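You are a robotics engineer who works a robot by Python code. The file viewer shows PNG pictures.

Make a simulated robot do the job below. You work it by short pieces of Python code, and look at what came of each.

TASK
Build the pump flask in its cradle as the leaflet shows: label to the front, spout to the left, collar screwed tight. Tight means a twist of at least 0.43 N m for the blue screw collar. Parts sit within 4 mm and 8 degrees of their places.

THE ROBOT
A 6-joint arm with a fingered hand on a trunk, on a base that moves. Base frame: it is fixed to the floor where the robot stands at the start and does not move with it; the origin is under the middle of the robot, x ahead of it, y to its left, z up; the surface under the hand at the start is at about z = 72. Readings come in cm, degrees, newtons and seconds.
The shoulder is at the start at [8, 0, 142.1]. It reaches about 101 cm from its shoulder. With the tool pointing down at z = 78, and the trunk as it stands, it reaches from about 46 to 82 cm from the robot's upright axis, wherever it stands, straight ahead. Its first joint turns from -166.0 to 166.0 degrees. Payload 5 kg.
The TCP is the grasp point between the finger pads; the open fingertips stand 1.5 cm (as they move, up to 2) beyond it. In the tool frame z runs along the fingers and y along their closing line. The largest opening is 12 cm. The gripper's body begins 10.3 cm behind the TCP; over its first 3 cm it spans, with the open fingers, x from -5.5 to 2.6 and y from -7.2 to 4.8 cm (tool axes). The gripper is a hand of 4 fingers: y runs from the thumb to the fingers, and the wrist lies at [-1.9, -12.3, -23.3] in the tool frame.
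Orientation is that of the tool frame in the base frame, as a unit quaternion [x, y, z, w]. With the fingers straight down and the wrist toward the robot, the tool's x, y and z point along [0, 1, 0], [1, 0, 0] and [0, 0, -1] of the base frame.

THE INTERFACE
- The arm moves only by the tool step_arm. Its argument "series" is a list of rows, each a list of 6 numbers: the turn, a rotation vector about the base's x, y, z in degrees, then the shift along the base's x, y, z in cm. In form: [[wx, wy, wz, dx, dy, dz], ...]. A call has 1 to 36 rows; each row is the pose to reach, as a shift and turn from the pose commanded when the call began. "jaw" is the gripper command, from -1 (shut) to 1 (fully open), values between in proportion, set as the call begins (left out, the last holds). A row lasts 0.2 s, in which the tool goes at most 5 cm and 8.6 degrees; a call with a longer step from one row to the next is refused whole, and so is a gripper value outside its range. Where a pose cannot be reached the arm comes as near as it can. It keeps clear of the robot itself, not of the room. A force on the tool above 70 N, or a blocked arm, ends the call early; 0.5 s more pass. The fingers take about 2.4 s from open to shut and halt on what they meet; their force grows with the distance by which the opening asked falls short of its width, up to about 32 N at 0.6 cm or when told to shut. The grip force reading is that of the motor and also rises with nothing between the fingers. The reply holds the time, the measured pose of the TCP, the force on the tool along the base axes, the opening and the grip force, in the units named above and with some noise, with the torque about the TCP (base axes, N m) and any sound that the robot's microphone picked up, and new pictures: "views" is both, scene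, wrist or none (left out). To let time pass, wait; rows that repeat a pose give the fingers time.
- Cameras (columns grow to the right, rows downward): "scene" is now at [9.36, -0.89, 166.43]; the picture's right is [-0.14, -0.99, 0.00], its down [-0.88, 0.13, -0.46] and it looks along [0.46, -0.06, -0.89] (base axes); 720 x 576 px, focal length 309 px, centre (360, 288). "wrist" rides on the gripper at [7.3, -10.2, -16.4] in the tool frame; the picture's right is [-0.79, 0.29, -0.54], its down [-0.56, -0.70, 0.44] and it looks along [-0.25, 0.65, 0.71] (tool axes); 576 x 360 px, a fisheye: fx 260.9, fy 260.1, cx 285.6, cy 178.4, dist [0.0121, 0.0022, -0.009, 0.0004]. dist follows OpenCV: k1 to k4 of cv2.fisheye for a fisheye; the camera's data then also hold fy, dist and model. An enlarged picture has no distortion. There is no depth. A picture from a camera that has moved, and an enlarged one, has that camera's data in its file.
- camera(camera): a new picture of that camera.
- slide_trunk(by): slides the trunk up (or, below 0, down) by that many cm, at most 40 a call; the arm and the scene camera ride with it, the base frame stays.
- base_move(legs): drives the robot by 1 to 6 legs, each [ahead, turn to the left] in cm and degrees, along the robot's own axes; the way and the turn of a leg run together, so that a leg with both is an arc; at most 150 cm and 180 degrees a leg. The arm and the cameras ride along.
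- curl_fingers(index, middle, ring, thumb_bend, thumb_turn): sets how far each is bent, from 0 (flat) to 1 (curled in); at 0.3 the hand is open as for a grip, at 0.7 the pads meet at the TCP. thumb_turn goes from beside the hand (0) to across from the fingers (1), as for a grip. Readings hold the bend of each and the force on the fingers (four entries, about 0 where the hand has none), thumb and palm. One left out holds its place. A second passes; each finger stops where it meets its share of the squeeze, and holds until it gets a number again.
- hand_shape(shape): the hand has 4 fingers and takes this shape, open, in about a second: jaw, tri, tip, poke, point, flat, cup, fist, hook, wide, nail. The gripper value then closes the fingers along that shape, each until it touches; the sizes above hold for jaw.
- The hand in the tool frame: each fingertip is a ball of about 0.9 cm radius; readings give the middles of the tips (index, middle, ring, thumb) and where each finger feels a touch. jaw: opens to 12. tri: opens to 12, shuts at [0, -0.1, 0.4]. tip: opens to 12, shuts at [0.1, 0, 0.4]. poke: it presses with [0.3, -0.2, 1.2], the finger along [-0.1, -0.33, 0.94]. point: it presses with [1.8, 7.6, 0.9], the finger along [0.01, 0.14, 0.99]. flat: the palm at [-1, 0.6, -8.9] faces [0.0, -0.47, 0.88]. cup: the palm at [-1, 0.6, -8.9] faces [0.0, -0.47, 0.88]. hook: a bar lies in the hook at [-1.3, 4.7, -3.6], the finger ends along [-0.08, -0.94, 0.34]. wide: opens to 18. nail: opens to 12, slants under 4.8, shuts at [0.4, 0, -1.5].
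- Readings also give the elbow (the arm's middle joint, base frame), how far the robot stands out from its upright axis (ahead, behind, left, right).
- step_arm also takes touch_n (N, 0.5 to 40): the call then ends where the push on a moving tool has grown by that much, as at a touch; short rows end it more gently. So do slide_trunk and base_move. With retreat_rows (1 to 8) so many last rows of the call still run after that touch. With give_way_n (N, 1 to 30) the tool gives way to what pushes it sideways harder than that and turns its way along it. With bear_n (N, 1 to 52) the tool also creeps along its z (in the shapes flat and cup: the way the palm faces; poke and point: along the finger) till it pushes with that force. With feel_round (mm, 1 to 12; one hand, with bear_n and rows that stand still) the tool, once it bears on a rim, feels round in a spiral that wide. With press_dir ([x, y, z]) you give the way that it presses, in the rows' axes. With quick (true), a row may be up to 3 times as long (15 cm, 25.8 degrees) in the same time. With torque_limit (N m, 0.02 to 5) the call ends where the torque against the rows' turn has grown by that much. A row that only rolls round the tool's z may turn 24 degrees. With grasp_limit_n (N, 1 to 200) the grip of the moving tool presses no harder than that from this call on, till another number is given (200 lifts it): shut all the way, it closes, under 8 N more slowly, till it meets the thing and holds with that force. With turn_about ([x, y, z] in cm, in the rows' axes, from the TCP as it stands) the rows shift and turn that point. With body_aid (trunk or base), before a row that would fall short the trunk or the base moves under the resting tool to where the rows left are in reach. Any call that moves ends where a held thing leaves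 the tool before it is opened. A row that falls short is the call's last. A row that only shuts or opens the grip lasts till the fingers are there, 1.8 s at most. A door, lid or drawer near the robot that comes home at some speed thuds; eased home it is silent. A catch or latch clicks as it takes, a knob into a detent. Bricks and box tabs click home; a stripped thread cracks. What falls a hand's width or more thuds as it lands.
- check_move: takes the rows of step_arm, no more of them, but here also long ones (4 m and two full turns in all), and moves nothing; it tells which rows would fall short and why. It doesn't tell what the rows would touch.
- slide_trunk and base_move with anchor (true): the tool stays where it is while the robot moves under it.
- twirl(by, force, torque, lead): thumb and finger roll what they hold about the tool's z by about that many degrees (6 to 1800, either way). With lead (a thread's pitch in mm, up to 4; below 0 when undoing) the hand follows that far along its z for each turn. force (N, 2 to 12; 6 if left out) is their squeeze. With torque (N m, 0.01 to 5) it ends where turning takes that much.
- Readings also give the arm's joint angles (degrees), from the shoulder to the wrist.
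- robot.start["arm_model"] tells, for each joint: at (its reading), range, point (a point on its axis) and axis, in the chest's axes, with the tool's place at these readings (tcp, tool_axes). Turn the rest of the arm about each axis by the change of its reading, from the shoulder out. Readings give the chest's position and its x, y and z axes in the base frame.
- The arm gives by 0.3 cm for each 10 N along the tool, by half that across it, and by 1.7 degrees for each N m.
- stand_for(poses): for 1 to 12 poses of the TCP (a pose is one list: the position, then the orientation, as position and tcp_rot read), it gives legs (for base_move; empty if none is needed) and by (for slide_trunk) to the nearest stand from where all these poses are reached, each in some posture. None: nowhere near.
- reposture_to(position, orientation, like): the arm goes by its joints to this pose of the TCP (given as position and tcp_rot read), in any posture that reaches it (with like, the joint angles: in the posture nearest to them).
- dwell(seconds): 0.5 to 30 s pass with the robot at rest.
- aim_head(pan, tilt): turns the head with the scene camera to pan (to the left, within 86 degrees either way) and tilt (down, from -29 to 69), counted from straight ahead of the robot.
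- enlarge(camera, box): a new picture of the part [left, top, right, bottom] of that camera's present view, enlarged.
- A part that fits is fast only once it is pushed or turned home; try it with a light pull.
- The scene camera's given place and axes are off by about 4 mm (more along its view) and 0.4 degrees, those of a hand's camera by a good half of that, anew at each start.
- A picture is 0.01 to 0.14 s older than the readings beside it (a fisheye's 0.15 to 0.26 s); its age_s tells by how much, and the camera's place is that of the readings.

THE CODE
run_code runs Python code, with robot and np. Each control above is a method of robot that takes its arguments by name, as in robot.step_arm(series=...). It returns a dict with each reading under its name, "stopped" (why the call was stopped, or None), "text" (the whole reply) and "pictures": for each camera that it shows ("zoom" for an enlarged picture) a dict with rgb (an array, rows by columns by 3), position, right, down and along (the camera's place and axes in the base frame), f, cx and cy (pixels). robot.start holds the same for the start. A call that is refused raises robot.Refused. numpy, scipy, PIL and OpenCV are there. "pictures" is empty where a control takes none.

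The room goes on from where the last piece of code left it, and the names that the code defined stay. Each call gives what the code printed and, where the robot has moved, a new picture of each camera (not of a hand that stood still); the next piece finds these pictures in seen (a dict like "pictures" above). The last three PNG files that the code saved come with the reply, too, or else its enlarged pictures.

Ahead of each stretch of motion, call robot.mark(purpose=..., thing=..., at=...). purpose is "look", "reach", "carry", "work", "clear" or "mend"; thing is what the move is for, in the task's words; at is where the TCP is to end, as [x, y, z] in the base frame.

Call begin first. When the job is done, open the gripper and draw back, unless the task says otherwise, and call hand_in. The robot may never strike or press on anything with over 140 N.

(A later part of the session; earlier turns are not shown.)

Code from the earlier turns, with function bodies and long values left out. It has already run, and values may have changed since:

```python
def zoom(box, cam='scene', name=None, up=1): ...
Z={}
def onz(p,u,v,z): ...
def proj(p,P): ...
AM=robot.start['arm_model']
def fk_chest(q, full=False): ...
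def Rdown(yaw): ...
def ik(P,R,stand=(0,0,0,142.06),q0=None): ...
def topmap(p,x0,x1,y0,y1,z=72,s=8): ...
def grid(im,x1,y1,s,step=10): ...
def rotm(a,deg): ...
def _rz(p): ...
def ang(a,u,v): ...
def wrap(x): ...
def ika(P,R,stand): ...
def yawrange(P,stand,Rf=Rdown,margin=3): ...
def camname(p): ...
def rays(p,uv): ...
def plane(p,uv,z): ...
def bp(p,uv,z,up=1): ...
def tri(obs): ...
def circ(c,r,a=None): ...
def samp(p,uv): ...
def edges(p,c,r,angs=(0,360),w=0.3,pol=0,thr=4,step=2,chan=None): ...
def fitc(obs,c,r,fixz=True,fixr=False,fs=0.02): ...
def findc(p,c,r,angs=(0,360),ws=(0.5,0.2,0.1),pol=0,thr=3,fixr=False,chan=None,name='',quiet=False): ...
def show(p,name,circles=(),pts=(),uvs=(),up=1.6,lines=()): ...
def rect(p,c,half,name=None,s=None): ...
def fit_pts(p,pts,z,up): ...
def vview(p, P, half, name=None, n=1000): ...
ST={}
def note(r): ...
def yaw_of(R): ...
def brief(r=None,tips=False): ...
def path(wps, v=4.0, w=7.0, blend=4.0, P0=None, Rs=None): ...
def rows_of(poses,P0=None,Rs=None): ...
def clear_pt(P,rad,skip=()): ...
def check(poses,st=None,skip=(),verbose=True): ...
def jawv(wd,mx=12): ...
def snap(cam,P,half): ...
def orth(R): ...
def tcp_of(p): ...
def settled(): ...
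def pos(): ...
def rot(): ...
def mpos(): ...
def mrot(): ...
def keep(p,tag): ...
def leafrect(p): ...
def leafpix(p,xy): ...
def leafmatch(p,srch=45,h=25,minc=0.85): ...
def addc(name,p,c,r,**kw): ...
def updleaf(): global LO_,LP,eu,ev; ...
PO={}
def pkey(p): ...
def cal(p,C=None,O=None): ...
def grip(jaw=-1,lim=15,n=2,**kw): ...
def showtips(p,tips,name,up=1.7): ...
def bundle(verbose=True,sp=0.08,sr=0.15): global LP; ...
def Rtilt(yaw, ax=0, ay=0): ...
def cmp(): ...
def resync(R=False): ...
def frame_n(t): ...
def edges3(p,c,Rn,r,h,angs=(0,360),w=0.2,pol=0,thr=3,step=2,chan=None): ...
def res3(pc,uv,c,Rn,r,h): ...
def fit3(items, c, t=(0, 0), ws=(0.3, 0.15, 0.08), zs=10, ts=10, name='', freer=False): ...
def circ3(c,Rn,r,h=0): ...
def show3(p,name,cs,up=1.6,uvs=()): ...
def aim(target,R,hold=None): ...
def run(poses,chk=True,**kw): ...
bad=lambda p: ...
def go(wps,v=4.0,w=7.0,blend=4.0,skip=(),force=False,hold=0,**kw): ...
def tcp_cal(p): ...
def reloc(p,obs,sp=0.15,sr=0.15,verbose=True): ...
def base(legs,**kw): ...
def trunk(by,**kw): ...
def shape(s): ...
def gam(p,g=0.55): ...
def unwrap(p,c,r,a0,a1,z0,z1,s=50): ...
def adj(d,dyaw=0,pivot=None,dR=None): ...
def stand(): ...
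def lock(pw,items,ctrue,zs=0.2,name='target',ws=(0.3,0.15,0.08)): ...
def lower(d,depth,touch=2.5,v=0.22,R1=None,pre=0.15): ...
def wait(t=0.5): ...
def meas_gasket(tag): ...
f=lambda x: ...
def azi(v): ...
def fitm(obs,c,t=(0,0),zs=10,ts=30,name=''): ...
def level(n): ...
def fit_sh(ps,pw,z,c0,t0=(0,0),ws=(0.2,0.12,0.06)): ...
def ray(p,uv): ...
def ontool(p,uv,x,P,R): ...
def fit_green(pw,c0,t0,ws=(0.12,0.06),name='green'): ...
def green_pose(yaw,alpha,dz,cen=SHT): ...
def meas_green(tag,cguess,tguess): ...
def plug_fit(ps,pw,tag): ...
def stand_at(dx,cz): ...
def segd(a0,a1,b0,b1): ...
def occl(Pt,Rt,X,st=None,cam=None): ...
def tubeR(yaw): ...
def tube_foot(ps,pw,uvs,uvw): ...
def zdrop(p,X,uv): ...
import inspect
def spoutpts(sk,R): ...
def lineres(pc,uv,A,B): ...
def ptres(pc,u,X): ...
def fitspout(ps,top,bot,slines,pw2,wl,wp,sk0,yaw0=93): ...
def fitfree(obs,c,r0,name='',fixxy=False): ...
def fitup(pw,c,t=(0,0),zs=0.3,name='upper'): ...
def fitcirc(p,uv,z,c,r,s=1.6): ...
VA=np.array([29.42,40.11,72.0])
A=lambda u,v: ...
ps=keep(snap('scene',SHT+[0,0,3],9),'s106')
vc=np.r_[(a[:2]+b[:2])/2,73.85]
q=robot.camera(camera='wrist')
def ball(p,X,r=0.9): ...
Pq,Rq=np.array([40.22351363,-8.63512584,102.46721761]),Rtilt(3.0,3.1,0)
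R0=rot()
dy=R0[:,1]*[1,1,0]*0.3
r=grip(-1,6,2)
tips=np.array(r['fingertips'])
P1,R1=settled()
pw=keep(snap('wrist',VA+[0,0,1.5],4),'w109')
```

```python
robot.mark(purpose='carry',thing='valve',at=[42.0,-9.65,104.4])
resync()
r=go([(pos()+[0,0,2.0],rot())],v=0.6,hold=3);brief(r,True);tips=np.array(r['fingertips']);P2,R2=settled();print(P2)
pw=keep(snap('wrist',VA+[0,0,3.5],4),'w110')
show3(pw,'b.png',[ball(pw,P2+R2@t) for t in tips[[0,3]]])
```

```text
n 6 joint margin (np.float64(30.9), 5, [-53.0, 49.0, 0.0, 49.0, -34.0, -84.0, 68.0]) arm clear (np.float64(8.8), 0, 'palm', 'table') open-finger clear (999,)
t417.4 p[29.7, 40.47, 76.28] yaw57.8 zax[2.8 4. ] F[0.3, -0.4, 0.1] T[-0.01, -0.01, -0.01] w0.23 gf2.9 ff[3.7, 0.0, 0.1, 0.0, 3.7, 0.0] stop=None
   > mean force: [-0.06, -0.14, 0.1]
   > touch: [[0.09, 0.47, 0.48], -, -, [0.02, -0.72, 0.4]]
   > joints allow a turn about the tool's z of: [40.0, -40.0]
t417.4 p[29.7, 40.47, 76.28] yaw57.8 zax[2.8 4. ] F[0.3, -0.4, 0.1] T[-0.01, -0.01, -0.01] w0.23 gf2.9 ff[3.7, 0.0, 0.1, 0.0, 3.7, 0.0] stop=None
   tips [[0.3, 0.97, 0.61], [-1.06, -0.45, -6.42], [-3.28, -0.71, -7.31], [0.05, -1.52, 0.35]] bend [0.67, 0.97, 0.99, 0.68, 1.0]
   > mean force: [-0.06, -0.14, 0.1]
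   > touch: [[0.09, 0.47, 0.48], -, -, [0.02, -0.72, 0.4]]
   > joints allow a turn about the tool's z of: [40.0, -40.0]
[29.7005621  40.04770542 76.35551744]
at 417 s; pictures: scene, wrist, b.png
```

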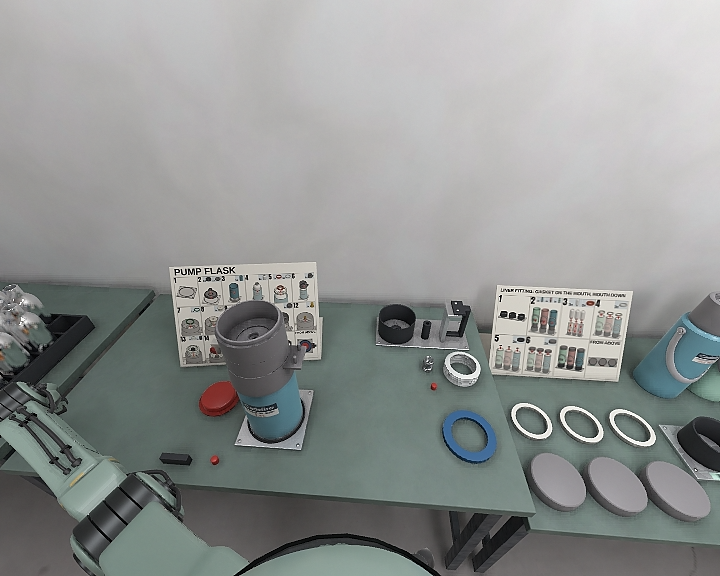

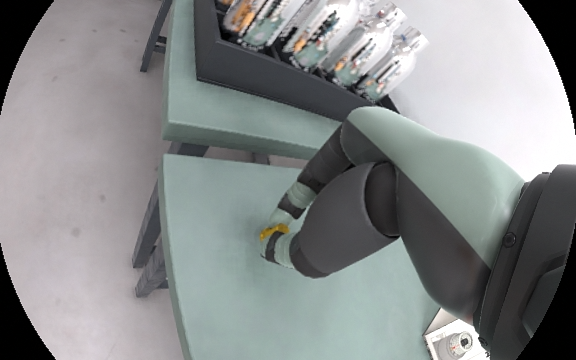

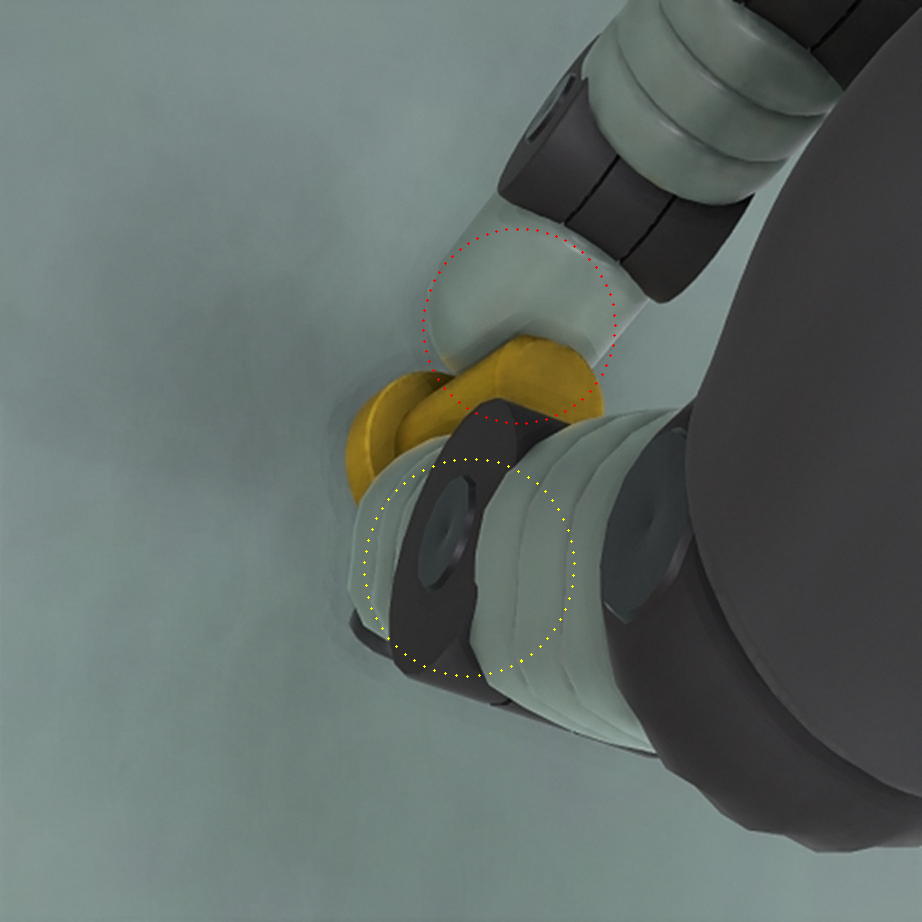

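```python
UT=np.array([41.98,-9.69,107.28]);CT=np.array([41.99,-9.67,102.52])
HV=R1.T@(np.array([0,0,-2.25]))+np.array([0.07,-0.1,0]);print(HV)
trunk(35)
Rv2=Rtilt(-22,5,0);Pg=CT+[0,0,2.3]-Rv2@HV;print(Pg,occl(Pg,Rv2,CT))
r=go([(np.array([37,13,113]),Rtilt(15,5,0)),(Pg+[0,0,6],Rv2),(Pg,Rv2)],v=3.5,w=6.5,blend=3,hold=3,skip=('stack',));brief(r,True);tips=np.array(r['fingertips'])
P1,R1=settled();print(P1)
ps=keep(snap('scene',CT+[0,0,4],7.5),'s111');pw=keep(snap('wrist',CT+[0,0,3],7.5),'w111');vb=P1+R1@HV
for p,n in ((ps,'a.png'),(pw,'b.png')): show3(p,n,[circ(UT,5.59),circ(CT,0.98),circ(vb,0.9),circ(vb+[0,0,2.12],0.6)])
```

```text
[ 0.0805231  -0.28783059  2.24212153]
t422.6 p[29.66, 40.41, 111.22] yaw57.8 zax[2.8 4. ] F[-0.6, -0.1, 0.3] T[0.0, -0.02, 0.0] w0.23 gf3.3 ff[3.7, 0.0, 0.0, 0.1, 3.6, 0.1] stop=None
   > touch: [[0.19, 0.51, 0.55], -, -, [-0.06, -0.67, 0.5]]
chest [-8.69, -38.03, 155.84]
[ 42.04450738  -9.77886937 107.07867566] ([np.float64(16.8), np.float64(9.5), np.float64(5.3)], np.float64(-18.8))
n 19 joint margin (np.float64(-25.0), 15, [-31.0, 13.0, 0.0, 115.0, -50.0, -140.0, 90.0]) arm clear (np.float64(14.0), 18, 'palm', 'spoutbar') open-finger clear (np.float64(6.9), 18, 'spoutbar')
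Traceback (most recent call last):
  File "code213", line 5, in <module>
    r=go([(np.array([37,13,113]),Rtilt(15,5,0)),(Pg+[0,0,6],Rv2),(Pg,Rv2)],v=3.5,w=6.5,blend=3,hold=3,skip=('stack',));brief(r,True);tips=np.array(r['fingertips'])
  File "code40", line 4, in go
    if not check(ps,skip=skip) and not force: raise RuntimeError('check failed')
                                              ^^^^^^^^^^^^^^^^^^^^^^^^^^^^^^^^^^
RuntimeError: check failed
at 423 s; pictures: scene, wrist
```

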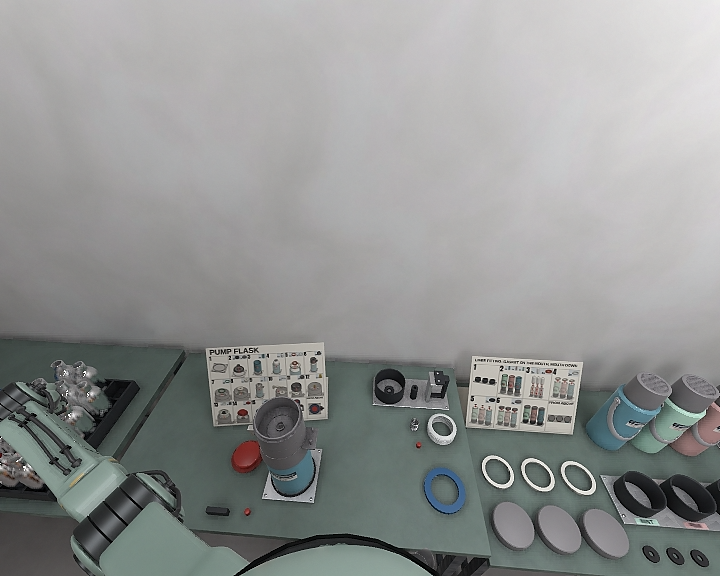

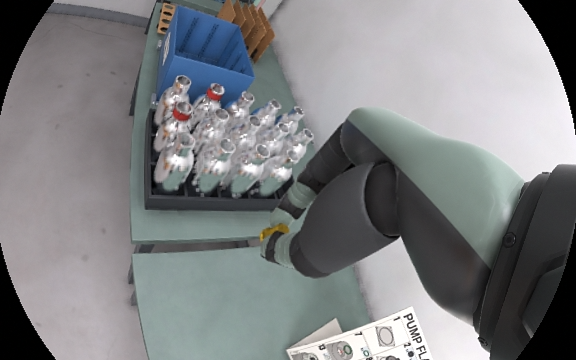

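```python
TA=np.array(AM['tool_axes'],float)
src=inspect.getsource(ika).replace('R0.T','R_TOOL0.T')
best=None
for cand in (TA,TA.T):
    R_TOOL0=orth(cand);exec(src);k=ika(*settled(),stand());e=np.abs(k['q']-np.array(ST['joint angles'])).max();print(k['q'].round(1),e)
    if best is None or e<best[0]: best=(e,R_TOOL0)
R_TOOL0=best[1]
assert best[0]<3
print(occl(Pg,Rv2,CT))
r=go([(np.array([37,13,113]),Rtilt(15,5,0)),(Pg+[0,0,6],Rv2),(Pg,Rv2)],v=3.5,w=6.5,blend=3,hold=3,skip=('stack',));brief(r,True);tips=np.array(r['fingertips'])
P1,R1=settled();print(P1)
ps=keep(snap('scene',CT+[0,0,4],7.5),'s111');pw=keep(snap('wrist',CT+[0,0,3],7.5),'w111');vb=P1+R1@HV
for p,n in ((ps,'a.png'),(pw,'b.png')): show3(p,n,[circ(UT,5.59),circ(CT,0.98),circ(vb,0.9),circ(vb+[0,0,2.12],0.6)])
```

```text
[-53.1  49.6   0.   48.4  -8.8 -57.1  12.8] 0.4101890494646909
[-53.1  49.6   0.   48.4  -8.8 -57.1  12.8] 0.4101890494646909
([np.float64(16.8), np.float64(9.5), np.float64(5.3)], np.float64(17.2))
n 19 joint margin (np.float64(10.3), 15, [-31.0, 13.0, 0.0, 115.0, -40.0, -105.0, 49.0]) arm clear (np.float64(14.0), 18, 'palm', 'spoutbar') open-finger clear (np.float64(6.9), 18, 'spoutbar')
t427.1 p[42.07, -9.28, 107.21] yaw-22.0 zax[ 4.9 -1.8] F[0.4, 0.5, -0.5] T[-0.04, 0.01, -0.04] w0.17 gf3.4 ff[3.3, 0.0, 0.1, 0.1, 3.3, 0.0] stop=None
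   > mean force: [-0.07, -0.28, -0.33]
   > touch: [[0.13, 0.5, 0.56], -, -, [-0.05, -0.63, 0.43]]
   > joints allow a turn about the tool's z of: [30.0, -140.0]
t427.1 p[42.07, -9.28, 107.21] yaw-22.0 zax[ 4.9 -1.8] F[0.4, 0.5, -0.5] T[-0.04, 0.01, -0.04] w0.17 gf3.4 ff[3.3, 0.0, 0.1, 0.1, 3.3, 0.0] stop=None
   tips [[0.31, 1.11, 0.64], [-1.06, -0.45, -6.42], [-3.28, -0.71, -7.31], [0.1, -1.55, 0.42]] bend [0.66, 0.98, 0.99, 0.68, 1.0]
   > mean force: [-0.07, -0.28, -0.33]
   > touch: [[0.13, 0.5, 0.56], -, -, [-0.05, -0.63, 0.43]]
   > joints allow a turn about the tool's z of: [30.0, -140.0]
[ 41.80054622  -9.37230864 107.30765532]
at 427 s; pictures: scene, wrist, a.png, b.png
```

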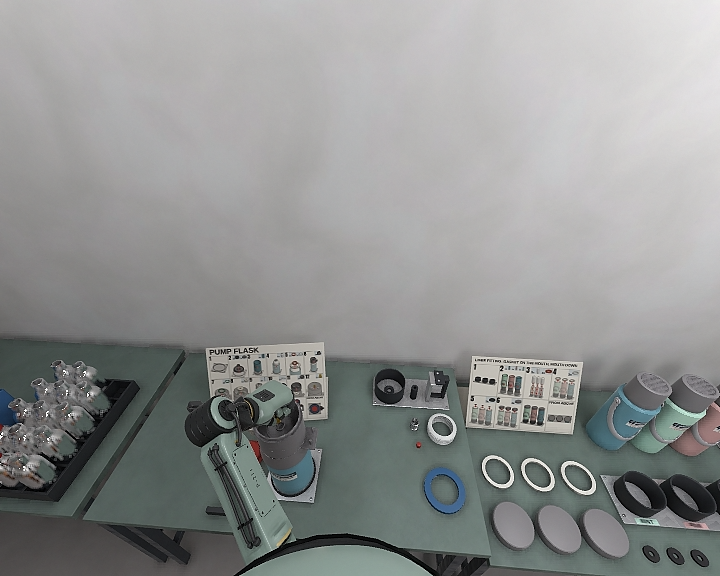

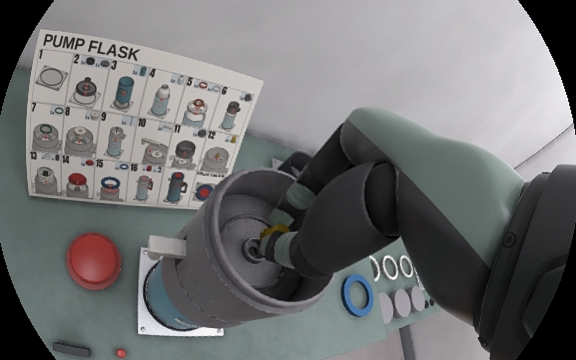

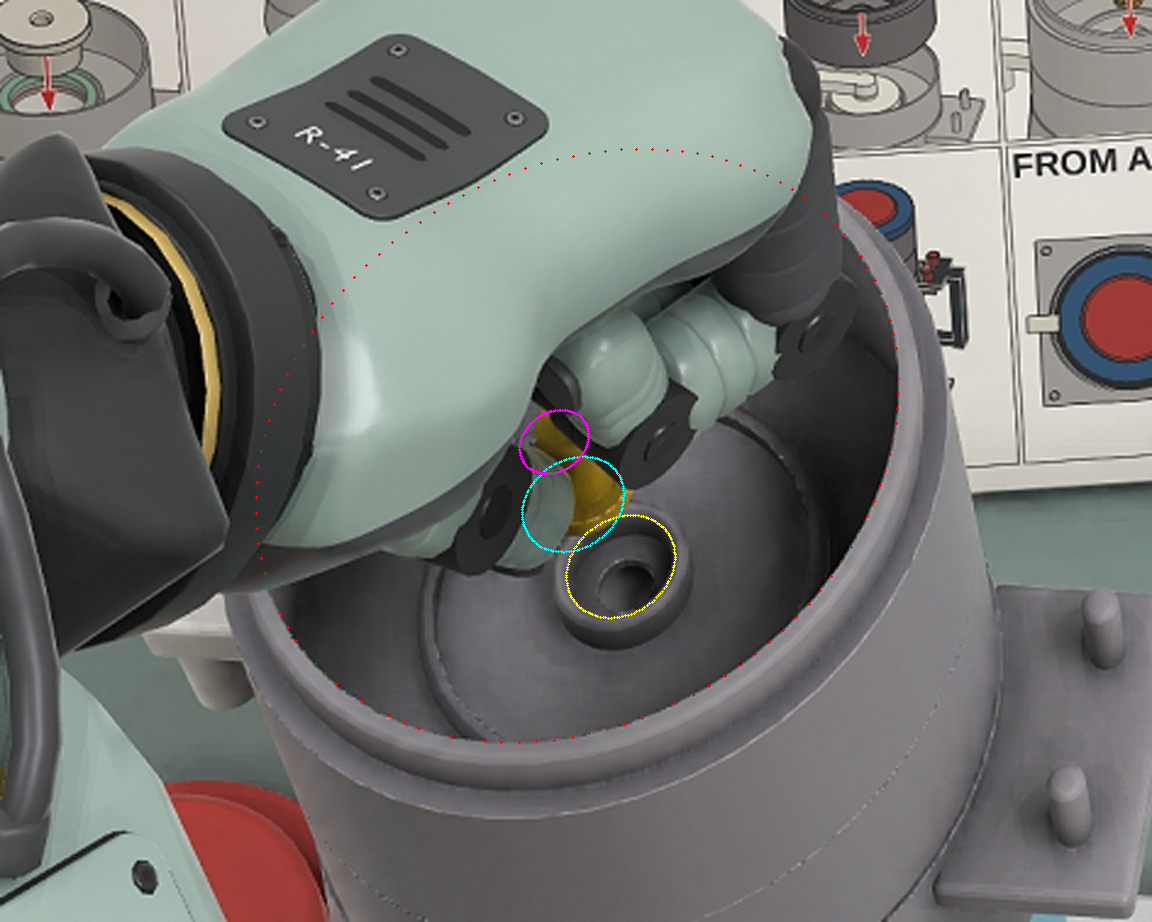

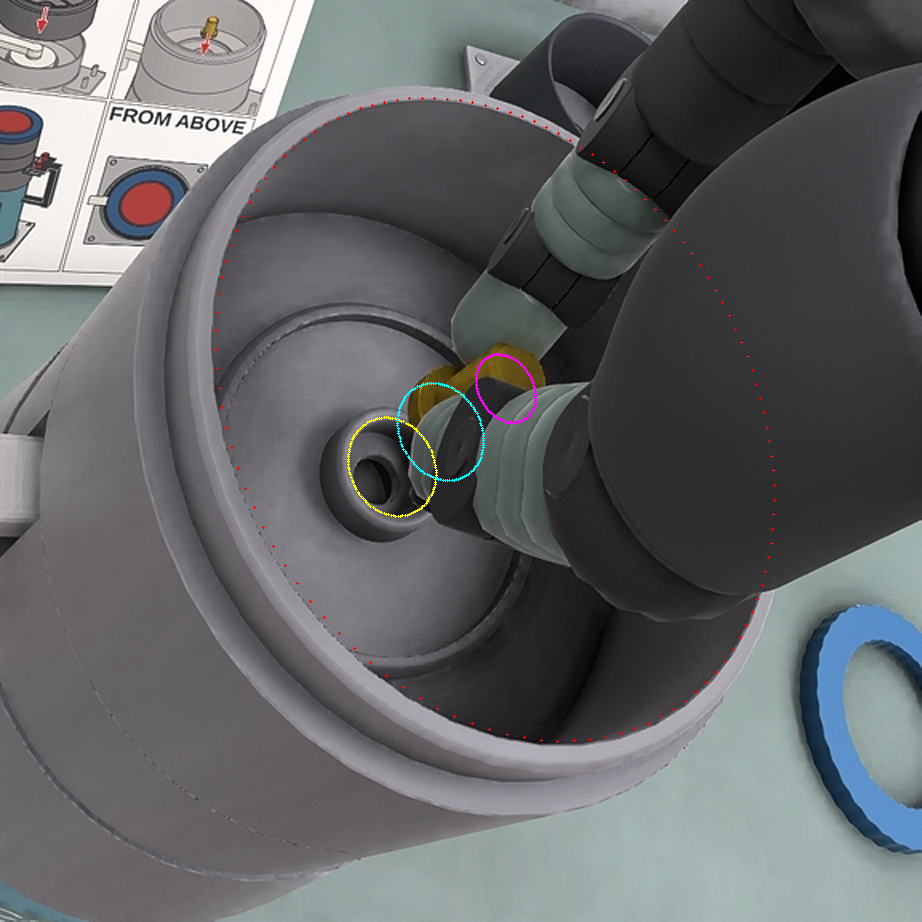

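```python
U6=lambda u,v:np.array([u,v])/1.6
PO.clear()
off=lock(pw,[(pw,5.59,0,(10,250),1),(pw,0.98,CT[2]-UT[2],(40,200),1)],UT,zs=0.3,ws=(0.2,0.12,0.08));print(off)
Pt=P1+off
for n,uv,x in [('ring PIP disc',(812,335),-4.4),('ring DIP disc',(658,440),-4.3),('ring tip',(610,362),-3.28),('thumb IP',(492,508),-0.95)]:
    t=ontool(ps,U6(*uv),x,Pt,R1);w=Pt+R1@t-UT;print(n,t,'radial',np.hypot(*w[:2]).round(2),'dz',w[2].round(2))
for n,uv,x in [('index PIP',(610,100),1.25),('index DIP',(516,227),1.15),('thumb IP',(462,440),1.05),('thumb MCP',(565,440),1.25)]:
    t=ontool(pw,U6(*uv),x,Pt,R1);w=Pt+R1@t-UT;print(n,t,'radial',np.hypot(*w[:2]).round(2),'dz',w[2].round(2))
ps2=keep(snap('scene',CT+[0,0,1.5],2.5),'s111b');pw2=keep(snap('wrist',CT+[0,0,2.3],3),'w111b')
vb=Pt+R1@HV;print(vb)
for p,n in ((ps2,'a.png'),(pw2,'b.png')): show3(p,n,[circ(CT,0.98),circ(vb,0.9),circ(vb+[0,0,0.4],0.9),circ(vb+[0,0,2.12],0.6)])
```

```text
target c [ 41.924  -9.618 107.331] tilt(rx,ry) [-0.55 -0.03] dr -0.0 n 186 [114, 80] rms 0.015
[ 0.0563625  -0.07210104 -0.05124058]
ring PIP disc [-4.4  2.5 -3.6] radial 4.67 dz 3.77
ring DIP disc [-4.3  -0.79 -5.76] radial 4.4 dz 5.63
ring tip [-3.28 -0.44 -6.87] radial 3.36 dz 6.77
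thumb IP [-0.95 -2.2  -2.42] radial 2.72 dz 2.19
index PIP [ 1.25  4.25 -2.52] radial 4.06 dz 2.87
index DIP [ 1.15  2.54 -0.27] radial 2.66 dz 0.47
thumb IP [ 1.05 -2.04 -1.19] radial 2.65 dz 0.98
thumb MCP [ 1.25 -3.2  -4.73] radial 4.07 dz 4.41
[ 41.8081779   -9.32964474 104.99789894]
at 427 s; pictures: a.png, b.png
```

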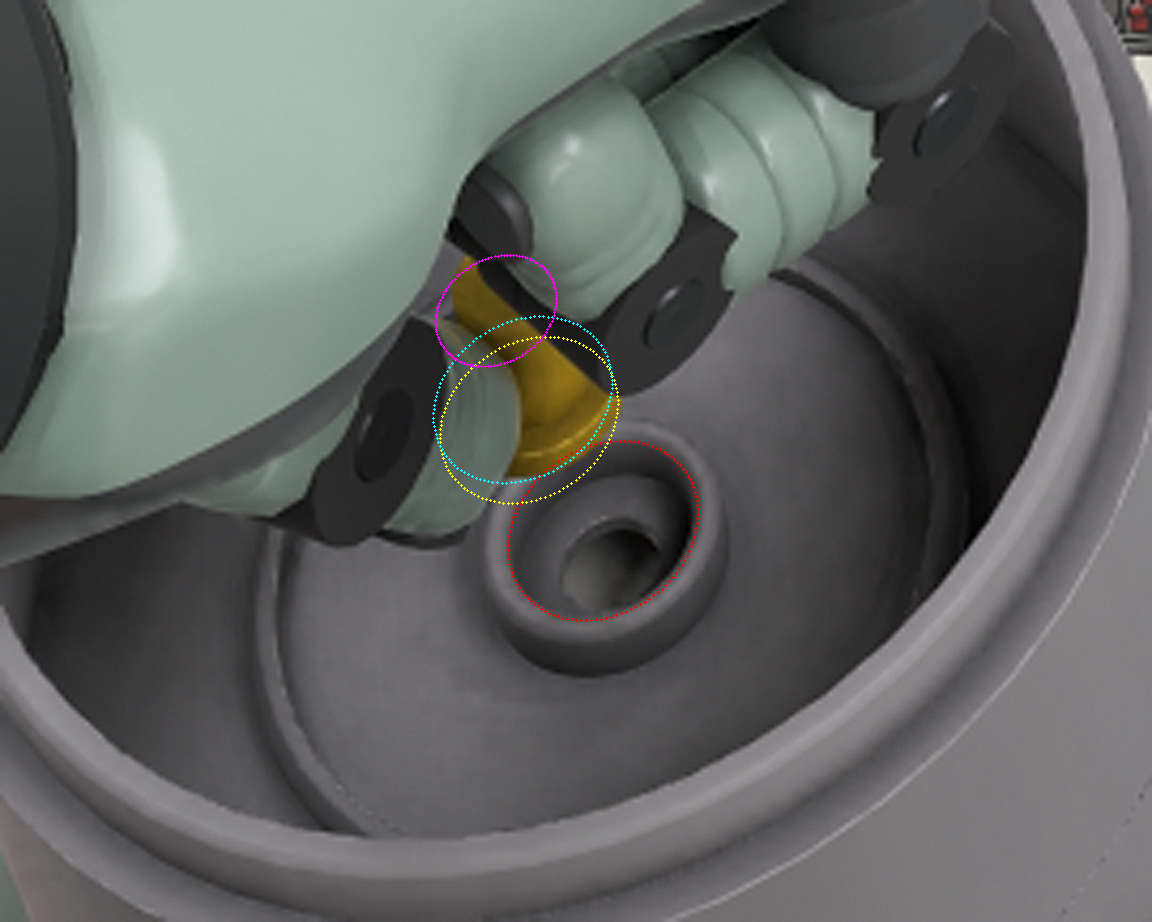

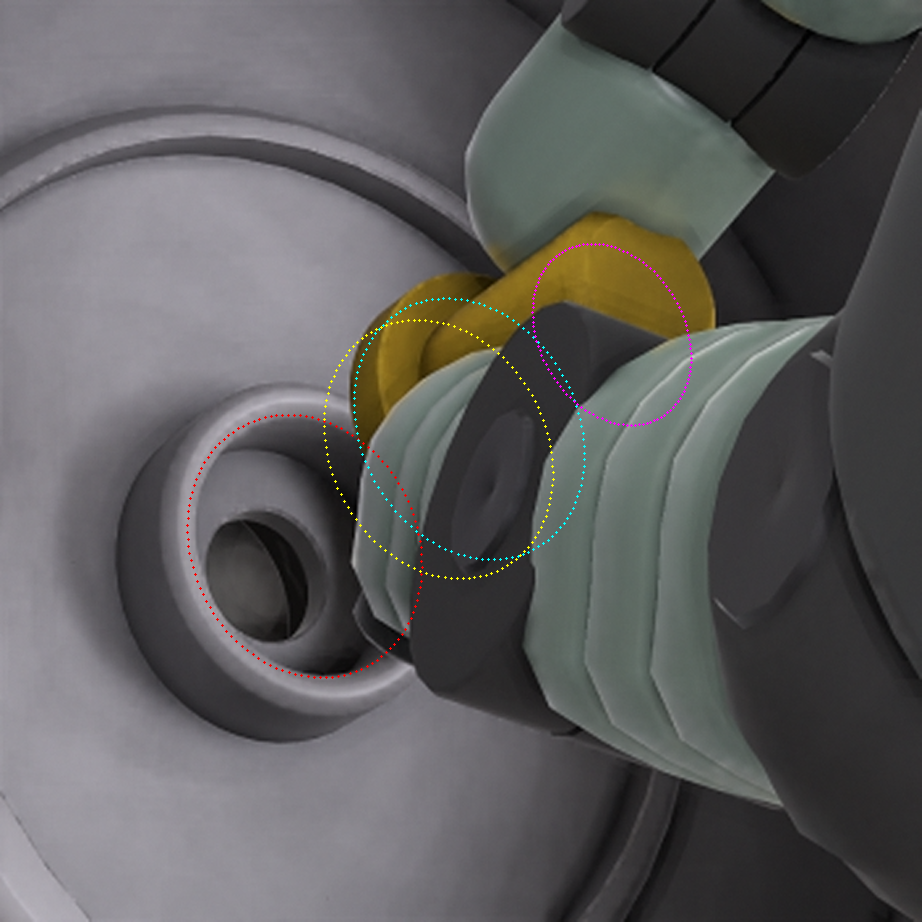

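```python
obs=[(pw2,0.9,0.4,[(378,350),(383,420),(395,315),(420,285),(455,273),(490,276)]),(ps2,0.9,0.4,[(520,452),(560,443),(595,418),(610,395)]),
(pw2,0.9,0,[(350,385),(357,345),(380,315),(355,420),(362,445)]),(ps2,0.9,0,[(515,476),(545,471),(580,450),(610,420)]),
(pw2,0.6,2.08,[(600,213),(650,225),(695,265),(715,315)]),(ps2,0.6,2.08,[(452,292),(462,262)])]
vb,vt=fitm(obs,vb,zs=0.3,ts=5)
cw,_=fitm([(pw2,0.97,0,[(290,415),(225,437),(190,520),(215,615),(280,672),(340,677),(380,655)]),(ps2,0.97,0,[(620,441),(680,460),(698,510),(660,590),(590,620),(525,597),(508,545),(540,475)])],CT,ts=0.05)
print('delta',(cw-vb).round(2))
for p,n in ((ps2,'a.png'),(pw2,'b.png')): show3(p,n,[circ(cw,0.97),circ3(vb,frame_n(vt),0.9,0),circ3(vb,frame_n(vt),0.9,0.4),circ3(vb,frame_n(vt),0.6,2.08)])
```

```text
c [ 41.94  -9.36 105.24] tilt [1.63 1.02] rms 0.024
 c [ 41.99  -9.66 102.52] tilt [ 0. -0.] rms 0.013
delta [ 0.05 -0.3  -2.72]
at 427 s; pictures: a.png, b.png
```

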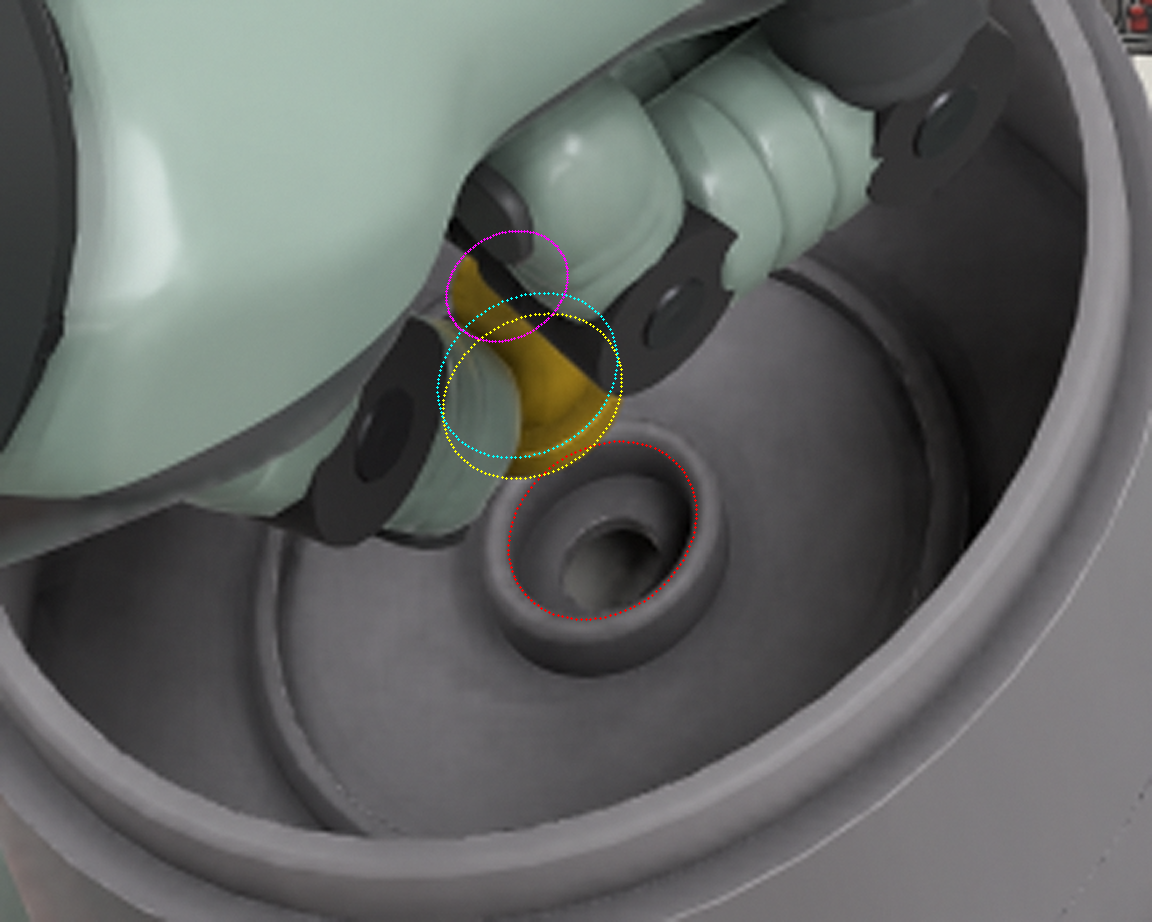

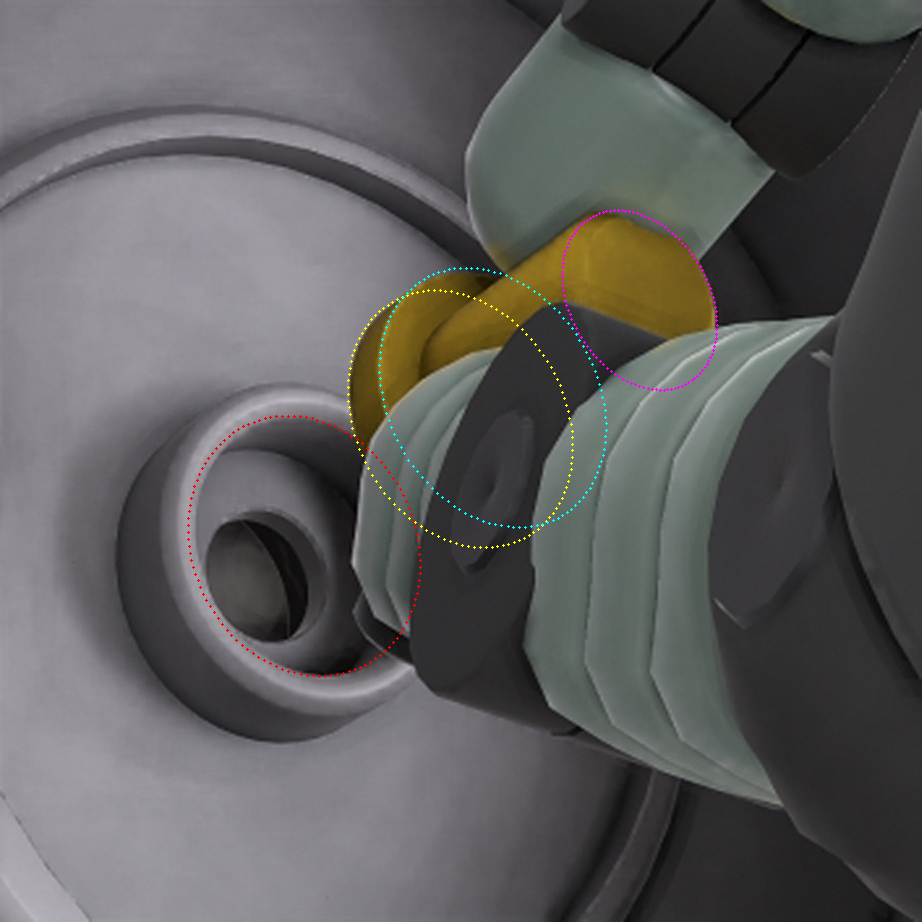

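```python
resync();PO.clear()
r=lower([0.05,-0.3,0],2.4,touch=1.5,v=0.4,pre=0.3);wait(0.5)
P1,R1=settled();print(P1)
ps2=keep(snap('scene',CT+[0,0,0.5],2.5),'s112b');pw=keep(snap('wrist',CT+[0,0,3],7.5),'w112');pw2=keep(snap('wrist',CT+[0,0,0.8],3),'w112b')
off=lock(pw,[(pw,5.59,0,(20,240),1),(pw,1.25,CT[2]-UT[2]-0.75,(70,150),1)],UT,zs=0.3,ws=(0.2,0.12,0.08));print(off)
vb=CT+[0,0,0.32]
for p,n in ((ps2,'a.png'),(pw2,'b.png')): show3(p,n,[circ(CT,0.97),circ(vb,0.9),circ(vb+[0,0,0.4],0.9),circ(vb+[0,0,2.08],0.6)])
show3(pw,'c.png',[circ(UT,5.59)])
```

```text
t429.7 p[42.02, -9.74, 104.75] yaw-22.0 zax[ 4.9 -1.8] F[-0.7, -0.4, 0.9] T[0.02, 0.01, 0.03] w0.17 gf3.0 ff[3.4, 0.0, 0.0, 0.1, 3.4, 0.1] stop=None
   tips [[0.31, 1.11, 0.64], [-1.06, -0.45, -6.42], [-3.28, -0.71, -7.31], [0.1, -1.55, 0.42]] bend [0.66, 0.98, 0.99, 0.68, 1.0]
   > touch: [[0.12, 0.5, 0.45], -, -, [-0.02, -0.55, 0.56]]
   > joints allow a turn about the tool's z of: [40.0, -150.0]
   went [ 0.05 -0.3  -2.4 ]
t430.2 p[42.02, -9.74, 104.76] yaw-22.0 zax[ 4.9 -1.8] F[-0.1, -0.1, 0.8] T[0.0, 0.0, 0.01] w0.17 gf3.2 ff[3.4, 0.1, 0.0, 0.1, 3.3, 0.1] stop=None
   > mean force: [0.07, -0.05, 0.11]
   > touch: [[0.19, 0.4, 0.51], -, -, [0.07, -0.59, 0.55]]
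[ 41.85188531  -9.7780253  104.86037285]
target c [ 42.035  -9.509 107.289] tilt(rx,ry) [-0.63 -0.02] dr -0.0 n 148 [108, 40] rms 0.013
[-0.05536618 -0.18146775 -0.00928226]
at 430 s; pictures: scene, wrist, a.png, b.png, c.png
```

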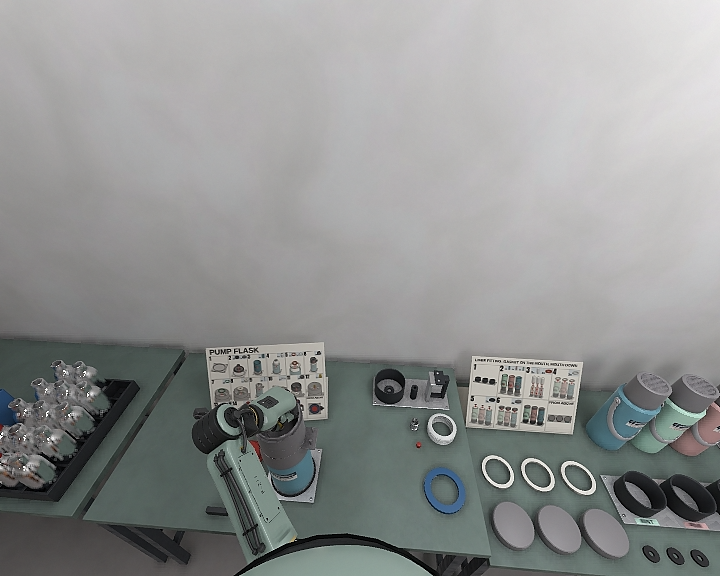

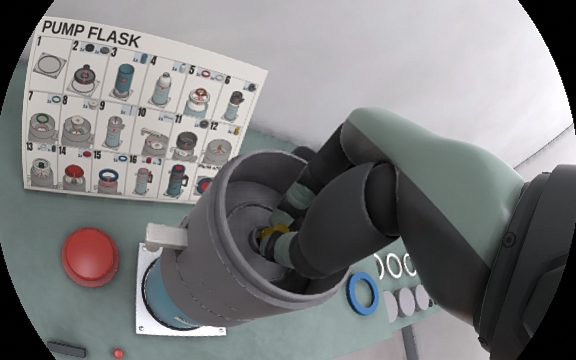

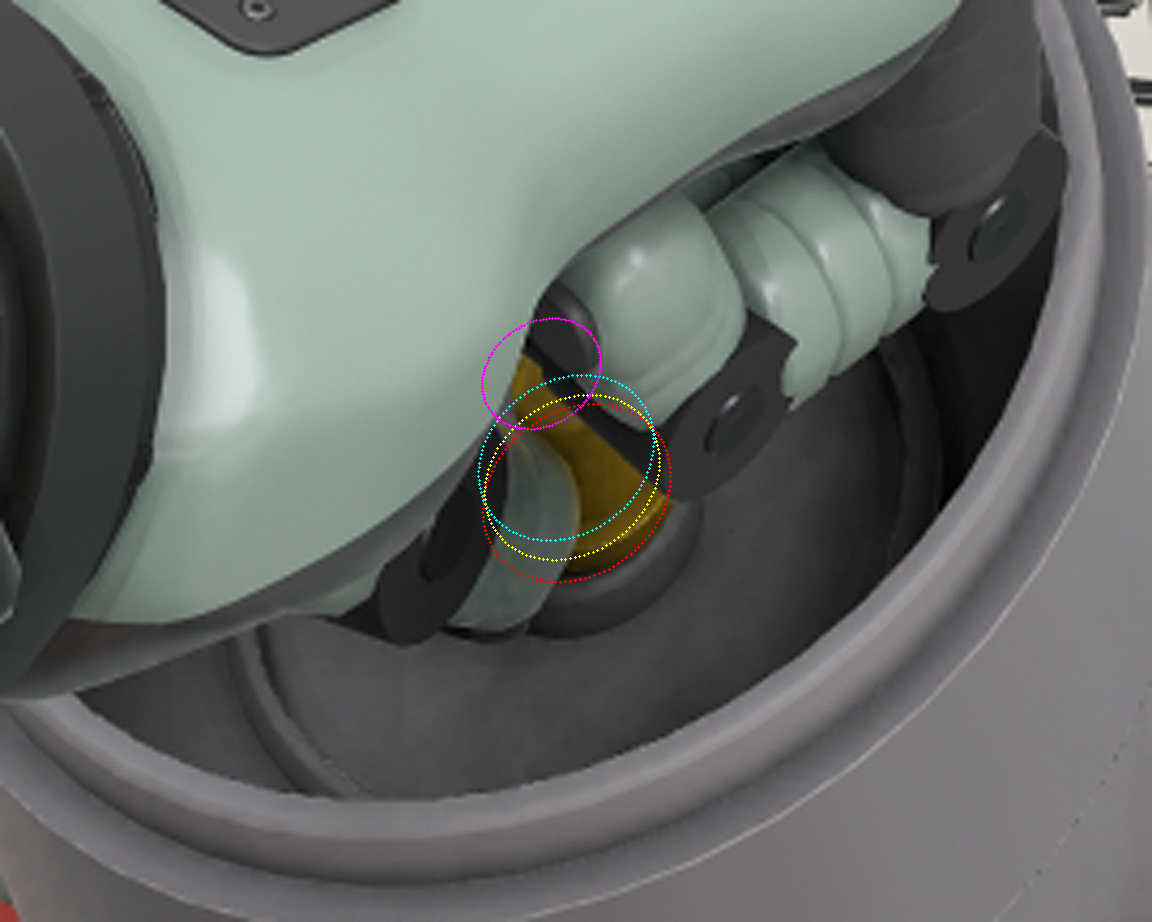

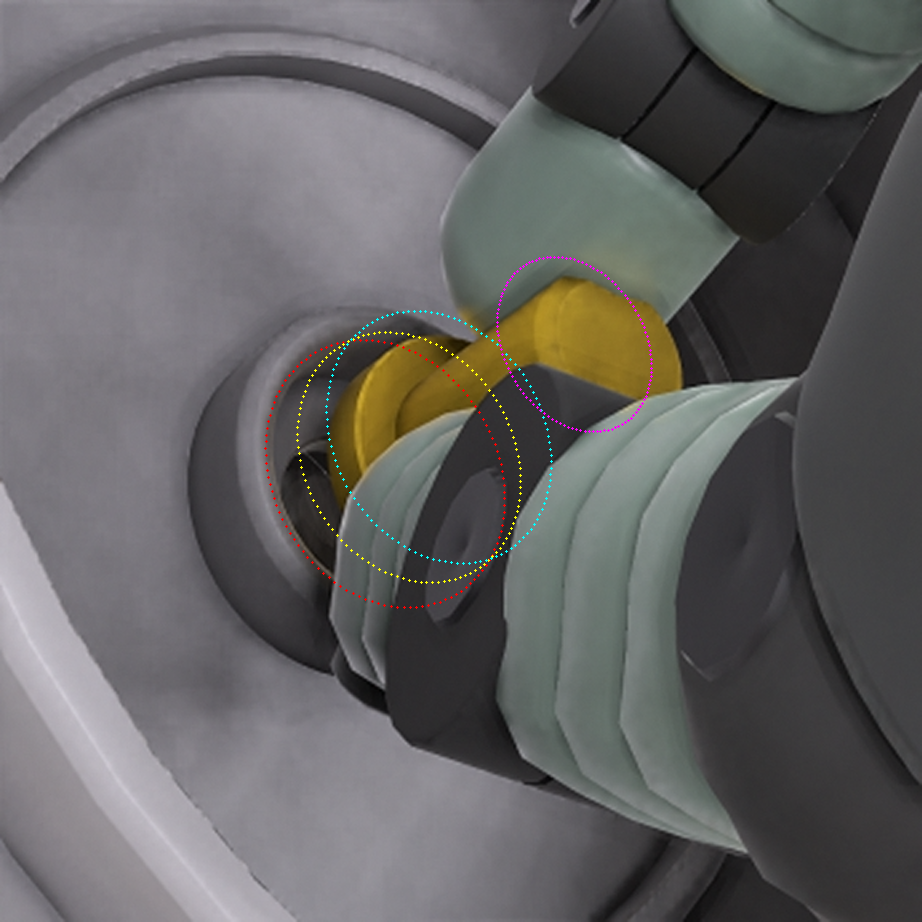

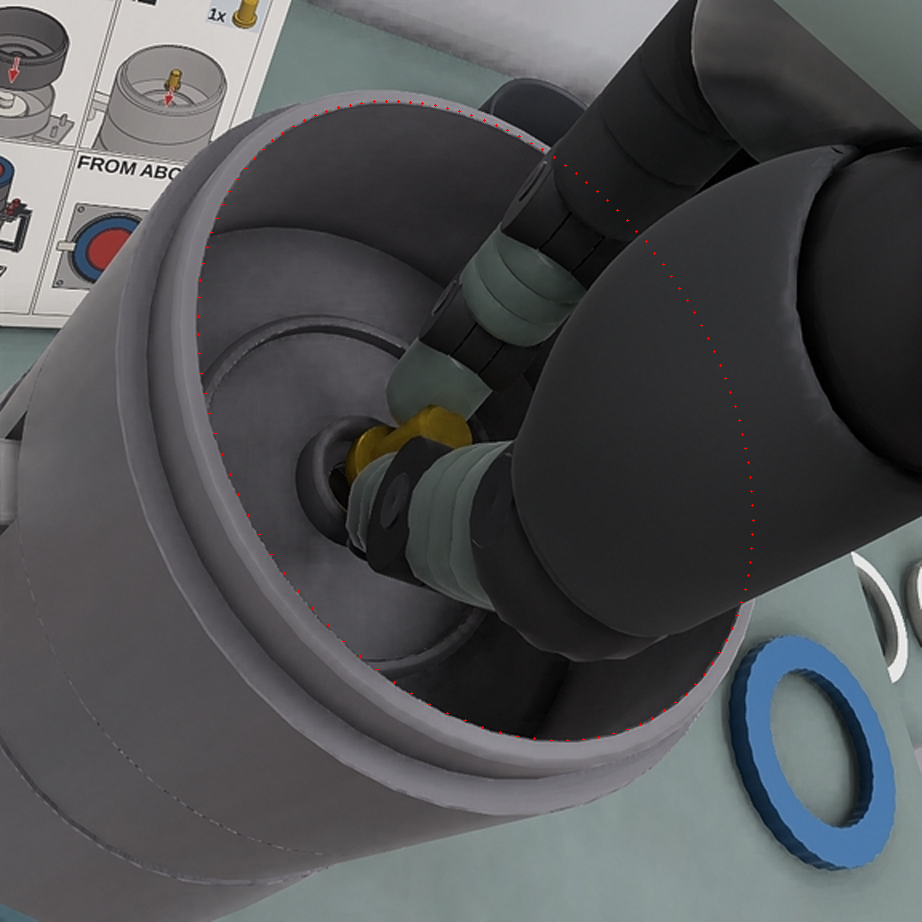

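```python
obs=[(pw2,0.9,0.4,[(356,425),(360,470),(365,380),(390,348),(425,336),(465,342)]),(ps2,0.9,0.4,[(578,552),(610,543),(645,518),(662,497)]),
(pw2,0.9,0,[(329,440),(337,405),(355,378),(332,475),(340,505)]),(ps2,0.9,0,[(572,574),(605,568),(640,545),(668,510)]),
(pw2,0.6,2.08,[(575,277),(620,288),(665,328),(683,380)])]
vb,vt=fitm(obs,vb,t=(1.6,1.0),zs=0.1,ts=2)
cw,_=fitm([(pw2,0.97,0,[(370,340),(310,353),(275,395),(266,450),(285,520),(325,572)]),(ps2,0.97,0,[(560,582),(600,575),(640,549),(668,505)])],CT,ts=0.05,zs=0.02)
d=cw-vb;print('delta',d.round(2))
resync();PO.clear()
r=lower([d[0],d[1],0],0.75,touch=1.2,v=0.12,pre=0.03);wait(0.5)
P1,R1=settled();print(P1)
ps2=keep(snap('scene',CT+[0,0,0.5],2.5),'s113b');pw2=keep(snap('wrist',CT+[0,0,0.8],3),'w113b')
for p,n in ((ps2,'a.png'),(pw2,'b.png')): show3(p,n,[circ(CT,0.97)])
```

```text
c [ 41.86  -9.88 102.84] tilt [0.98 1.32] rms 0.016
 c [ 42.    -9.68 102.51] tilt [ 0. -0.] rms 0.009
delta [ 0.14  0.2  -0.33]
t433.1 p[42.17, -9.54, 104.2] yaw-22.0 zax[ 4.8 -1.8] F[-1.0, 0.2, 1.0] T[0.05, 0.03, 0.0] w0.26 gf3.0 ff[4.2, 0.0, 0.0, 0.0, 4.9, 0.0] stop=stopped in row 10: the force on the tool changed by as much as was asked; the commanded pose now lies on the row's line, as far along as the tool got
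   tips [[0.28, 0.99, 0.6], [-1.08, -0.43, -6.26], [-3.3, -0.69, -7.21], [0.1, -1.55, 0.42]] bend [0.67, 0.97, 0.99, 0.68, 1.0]
   > touch: [[0.27, 0.54, 0.48], -, -, [-0.04, -0.75, 0.6]]
   > joints allow a turn about the tool's z of: [40.0, -150.0]
   > stopped in row 10: the force on the tool changed by as much as was asked; the commanded pose now lies on the row's line, as far along as the tool got
   went [ 0.12  0.31 -0.88]
t433.6 p[42.18, -9.53, 104.2] yaw-22.0 zax[ 4.9 -1.8] F[-0.6, 0.7, 0.9] T[-0.02, 0.03, 0.01] w0.26 gf3.5 ff[4.2, 0.0, 0.1, 0.1, 4.8, 0.0] stop=None
   > mean force: [-0.45, -0.11, 0.65]
   > touch: [[0.14, 0.53, 0.51], -, -, [0.0, -0.88, 0.6]]
[ 41.97344206  -9.46818255 103.97960922]
at 434 s; pictures: scene, wrist, a.png, b.png
```

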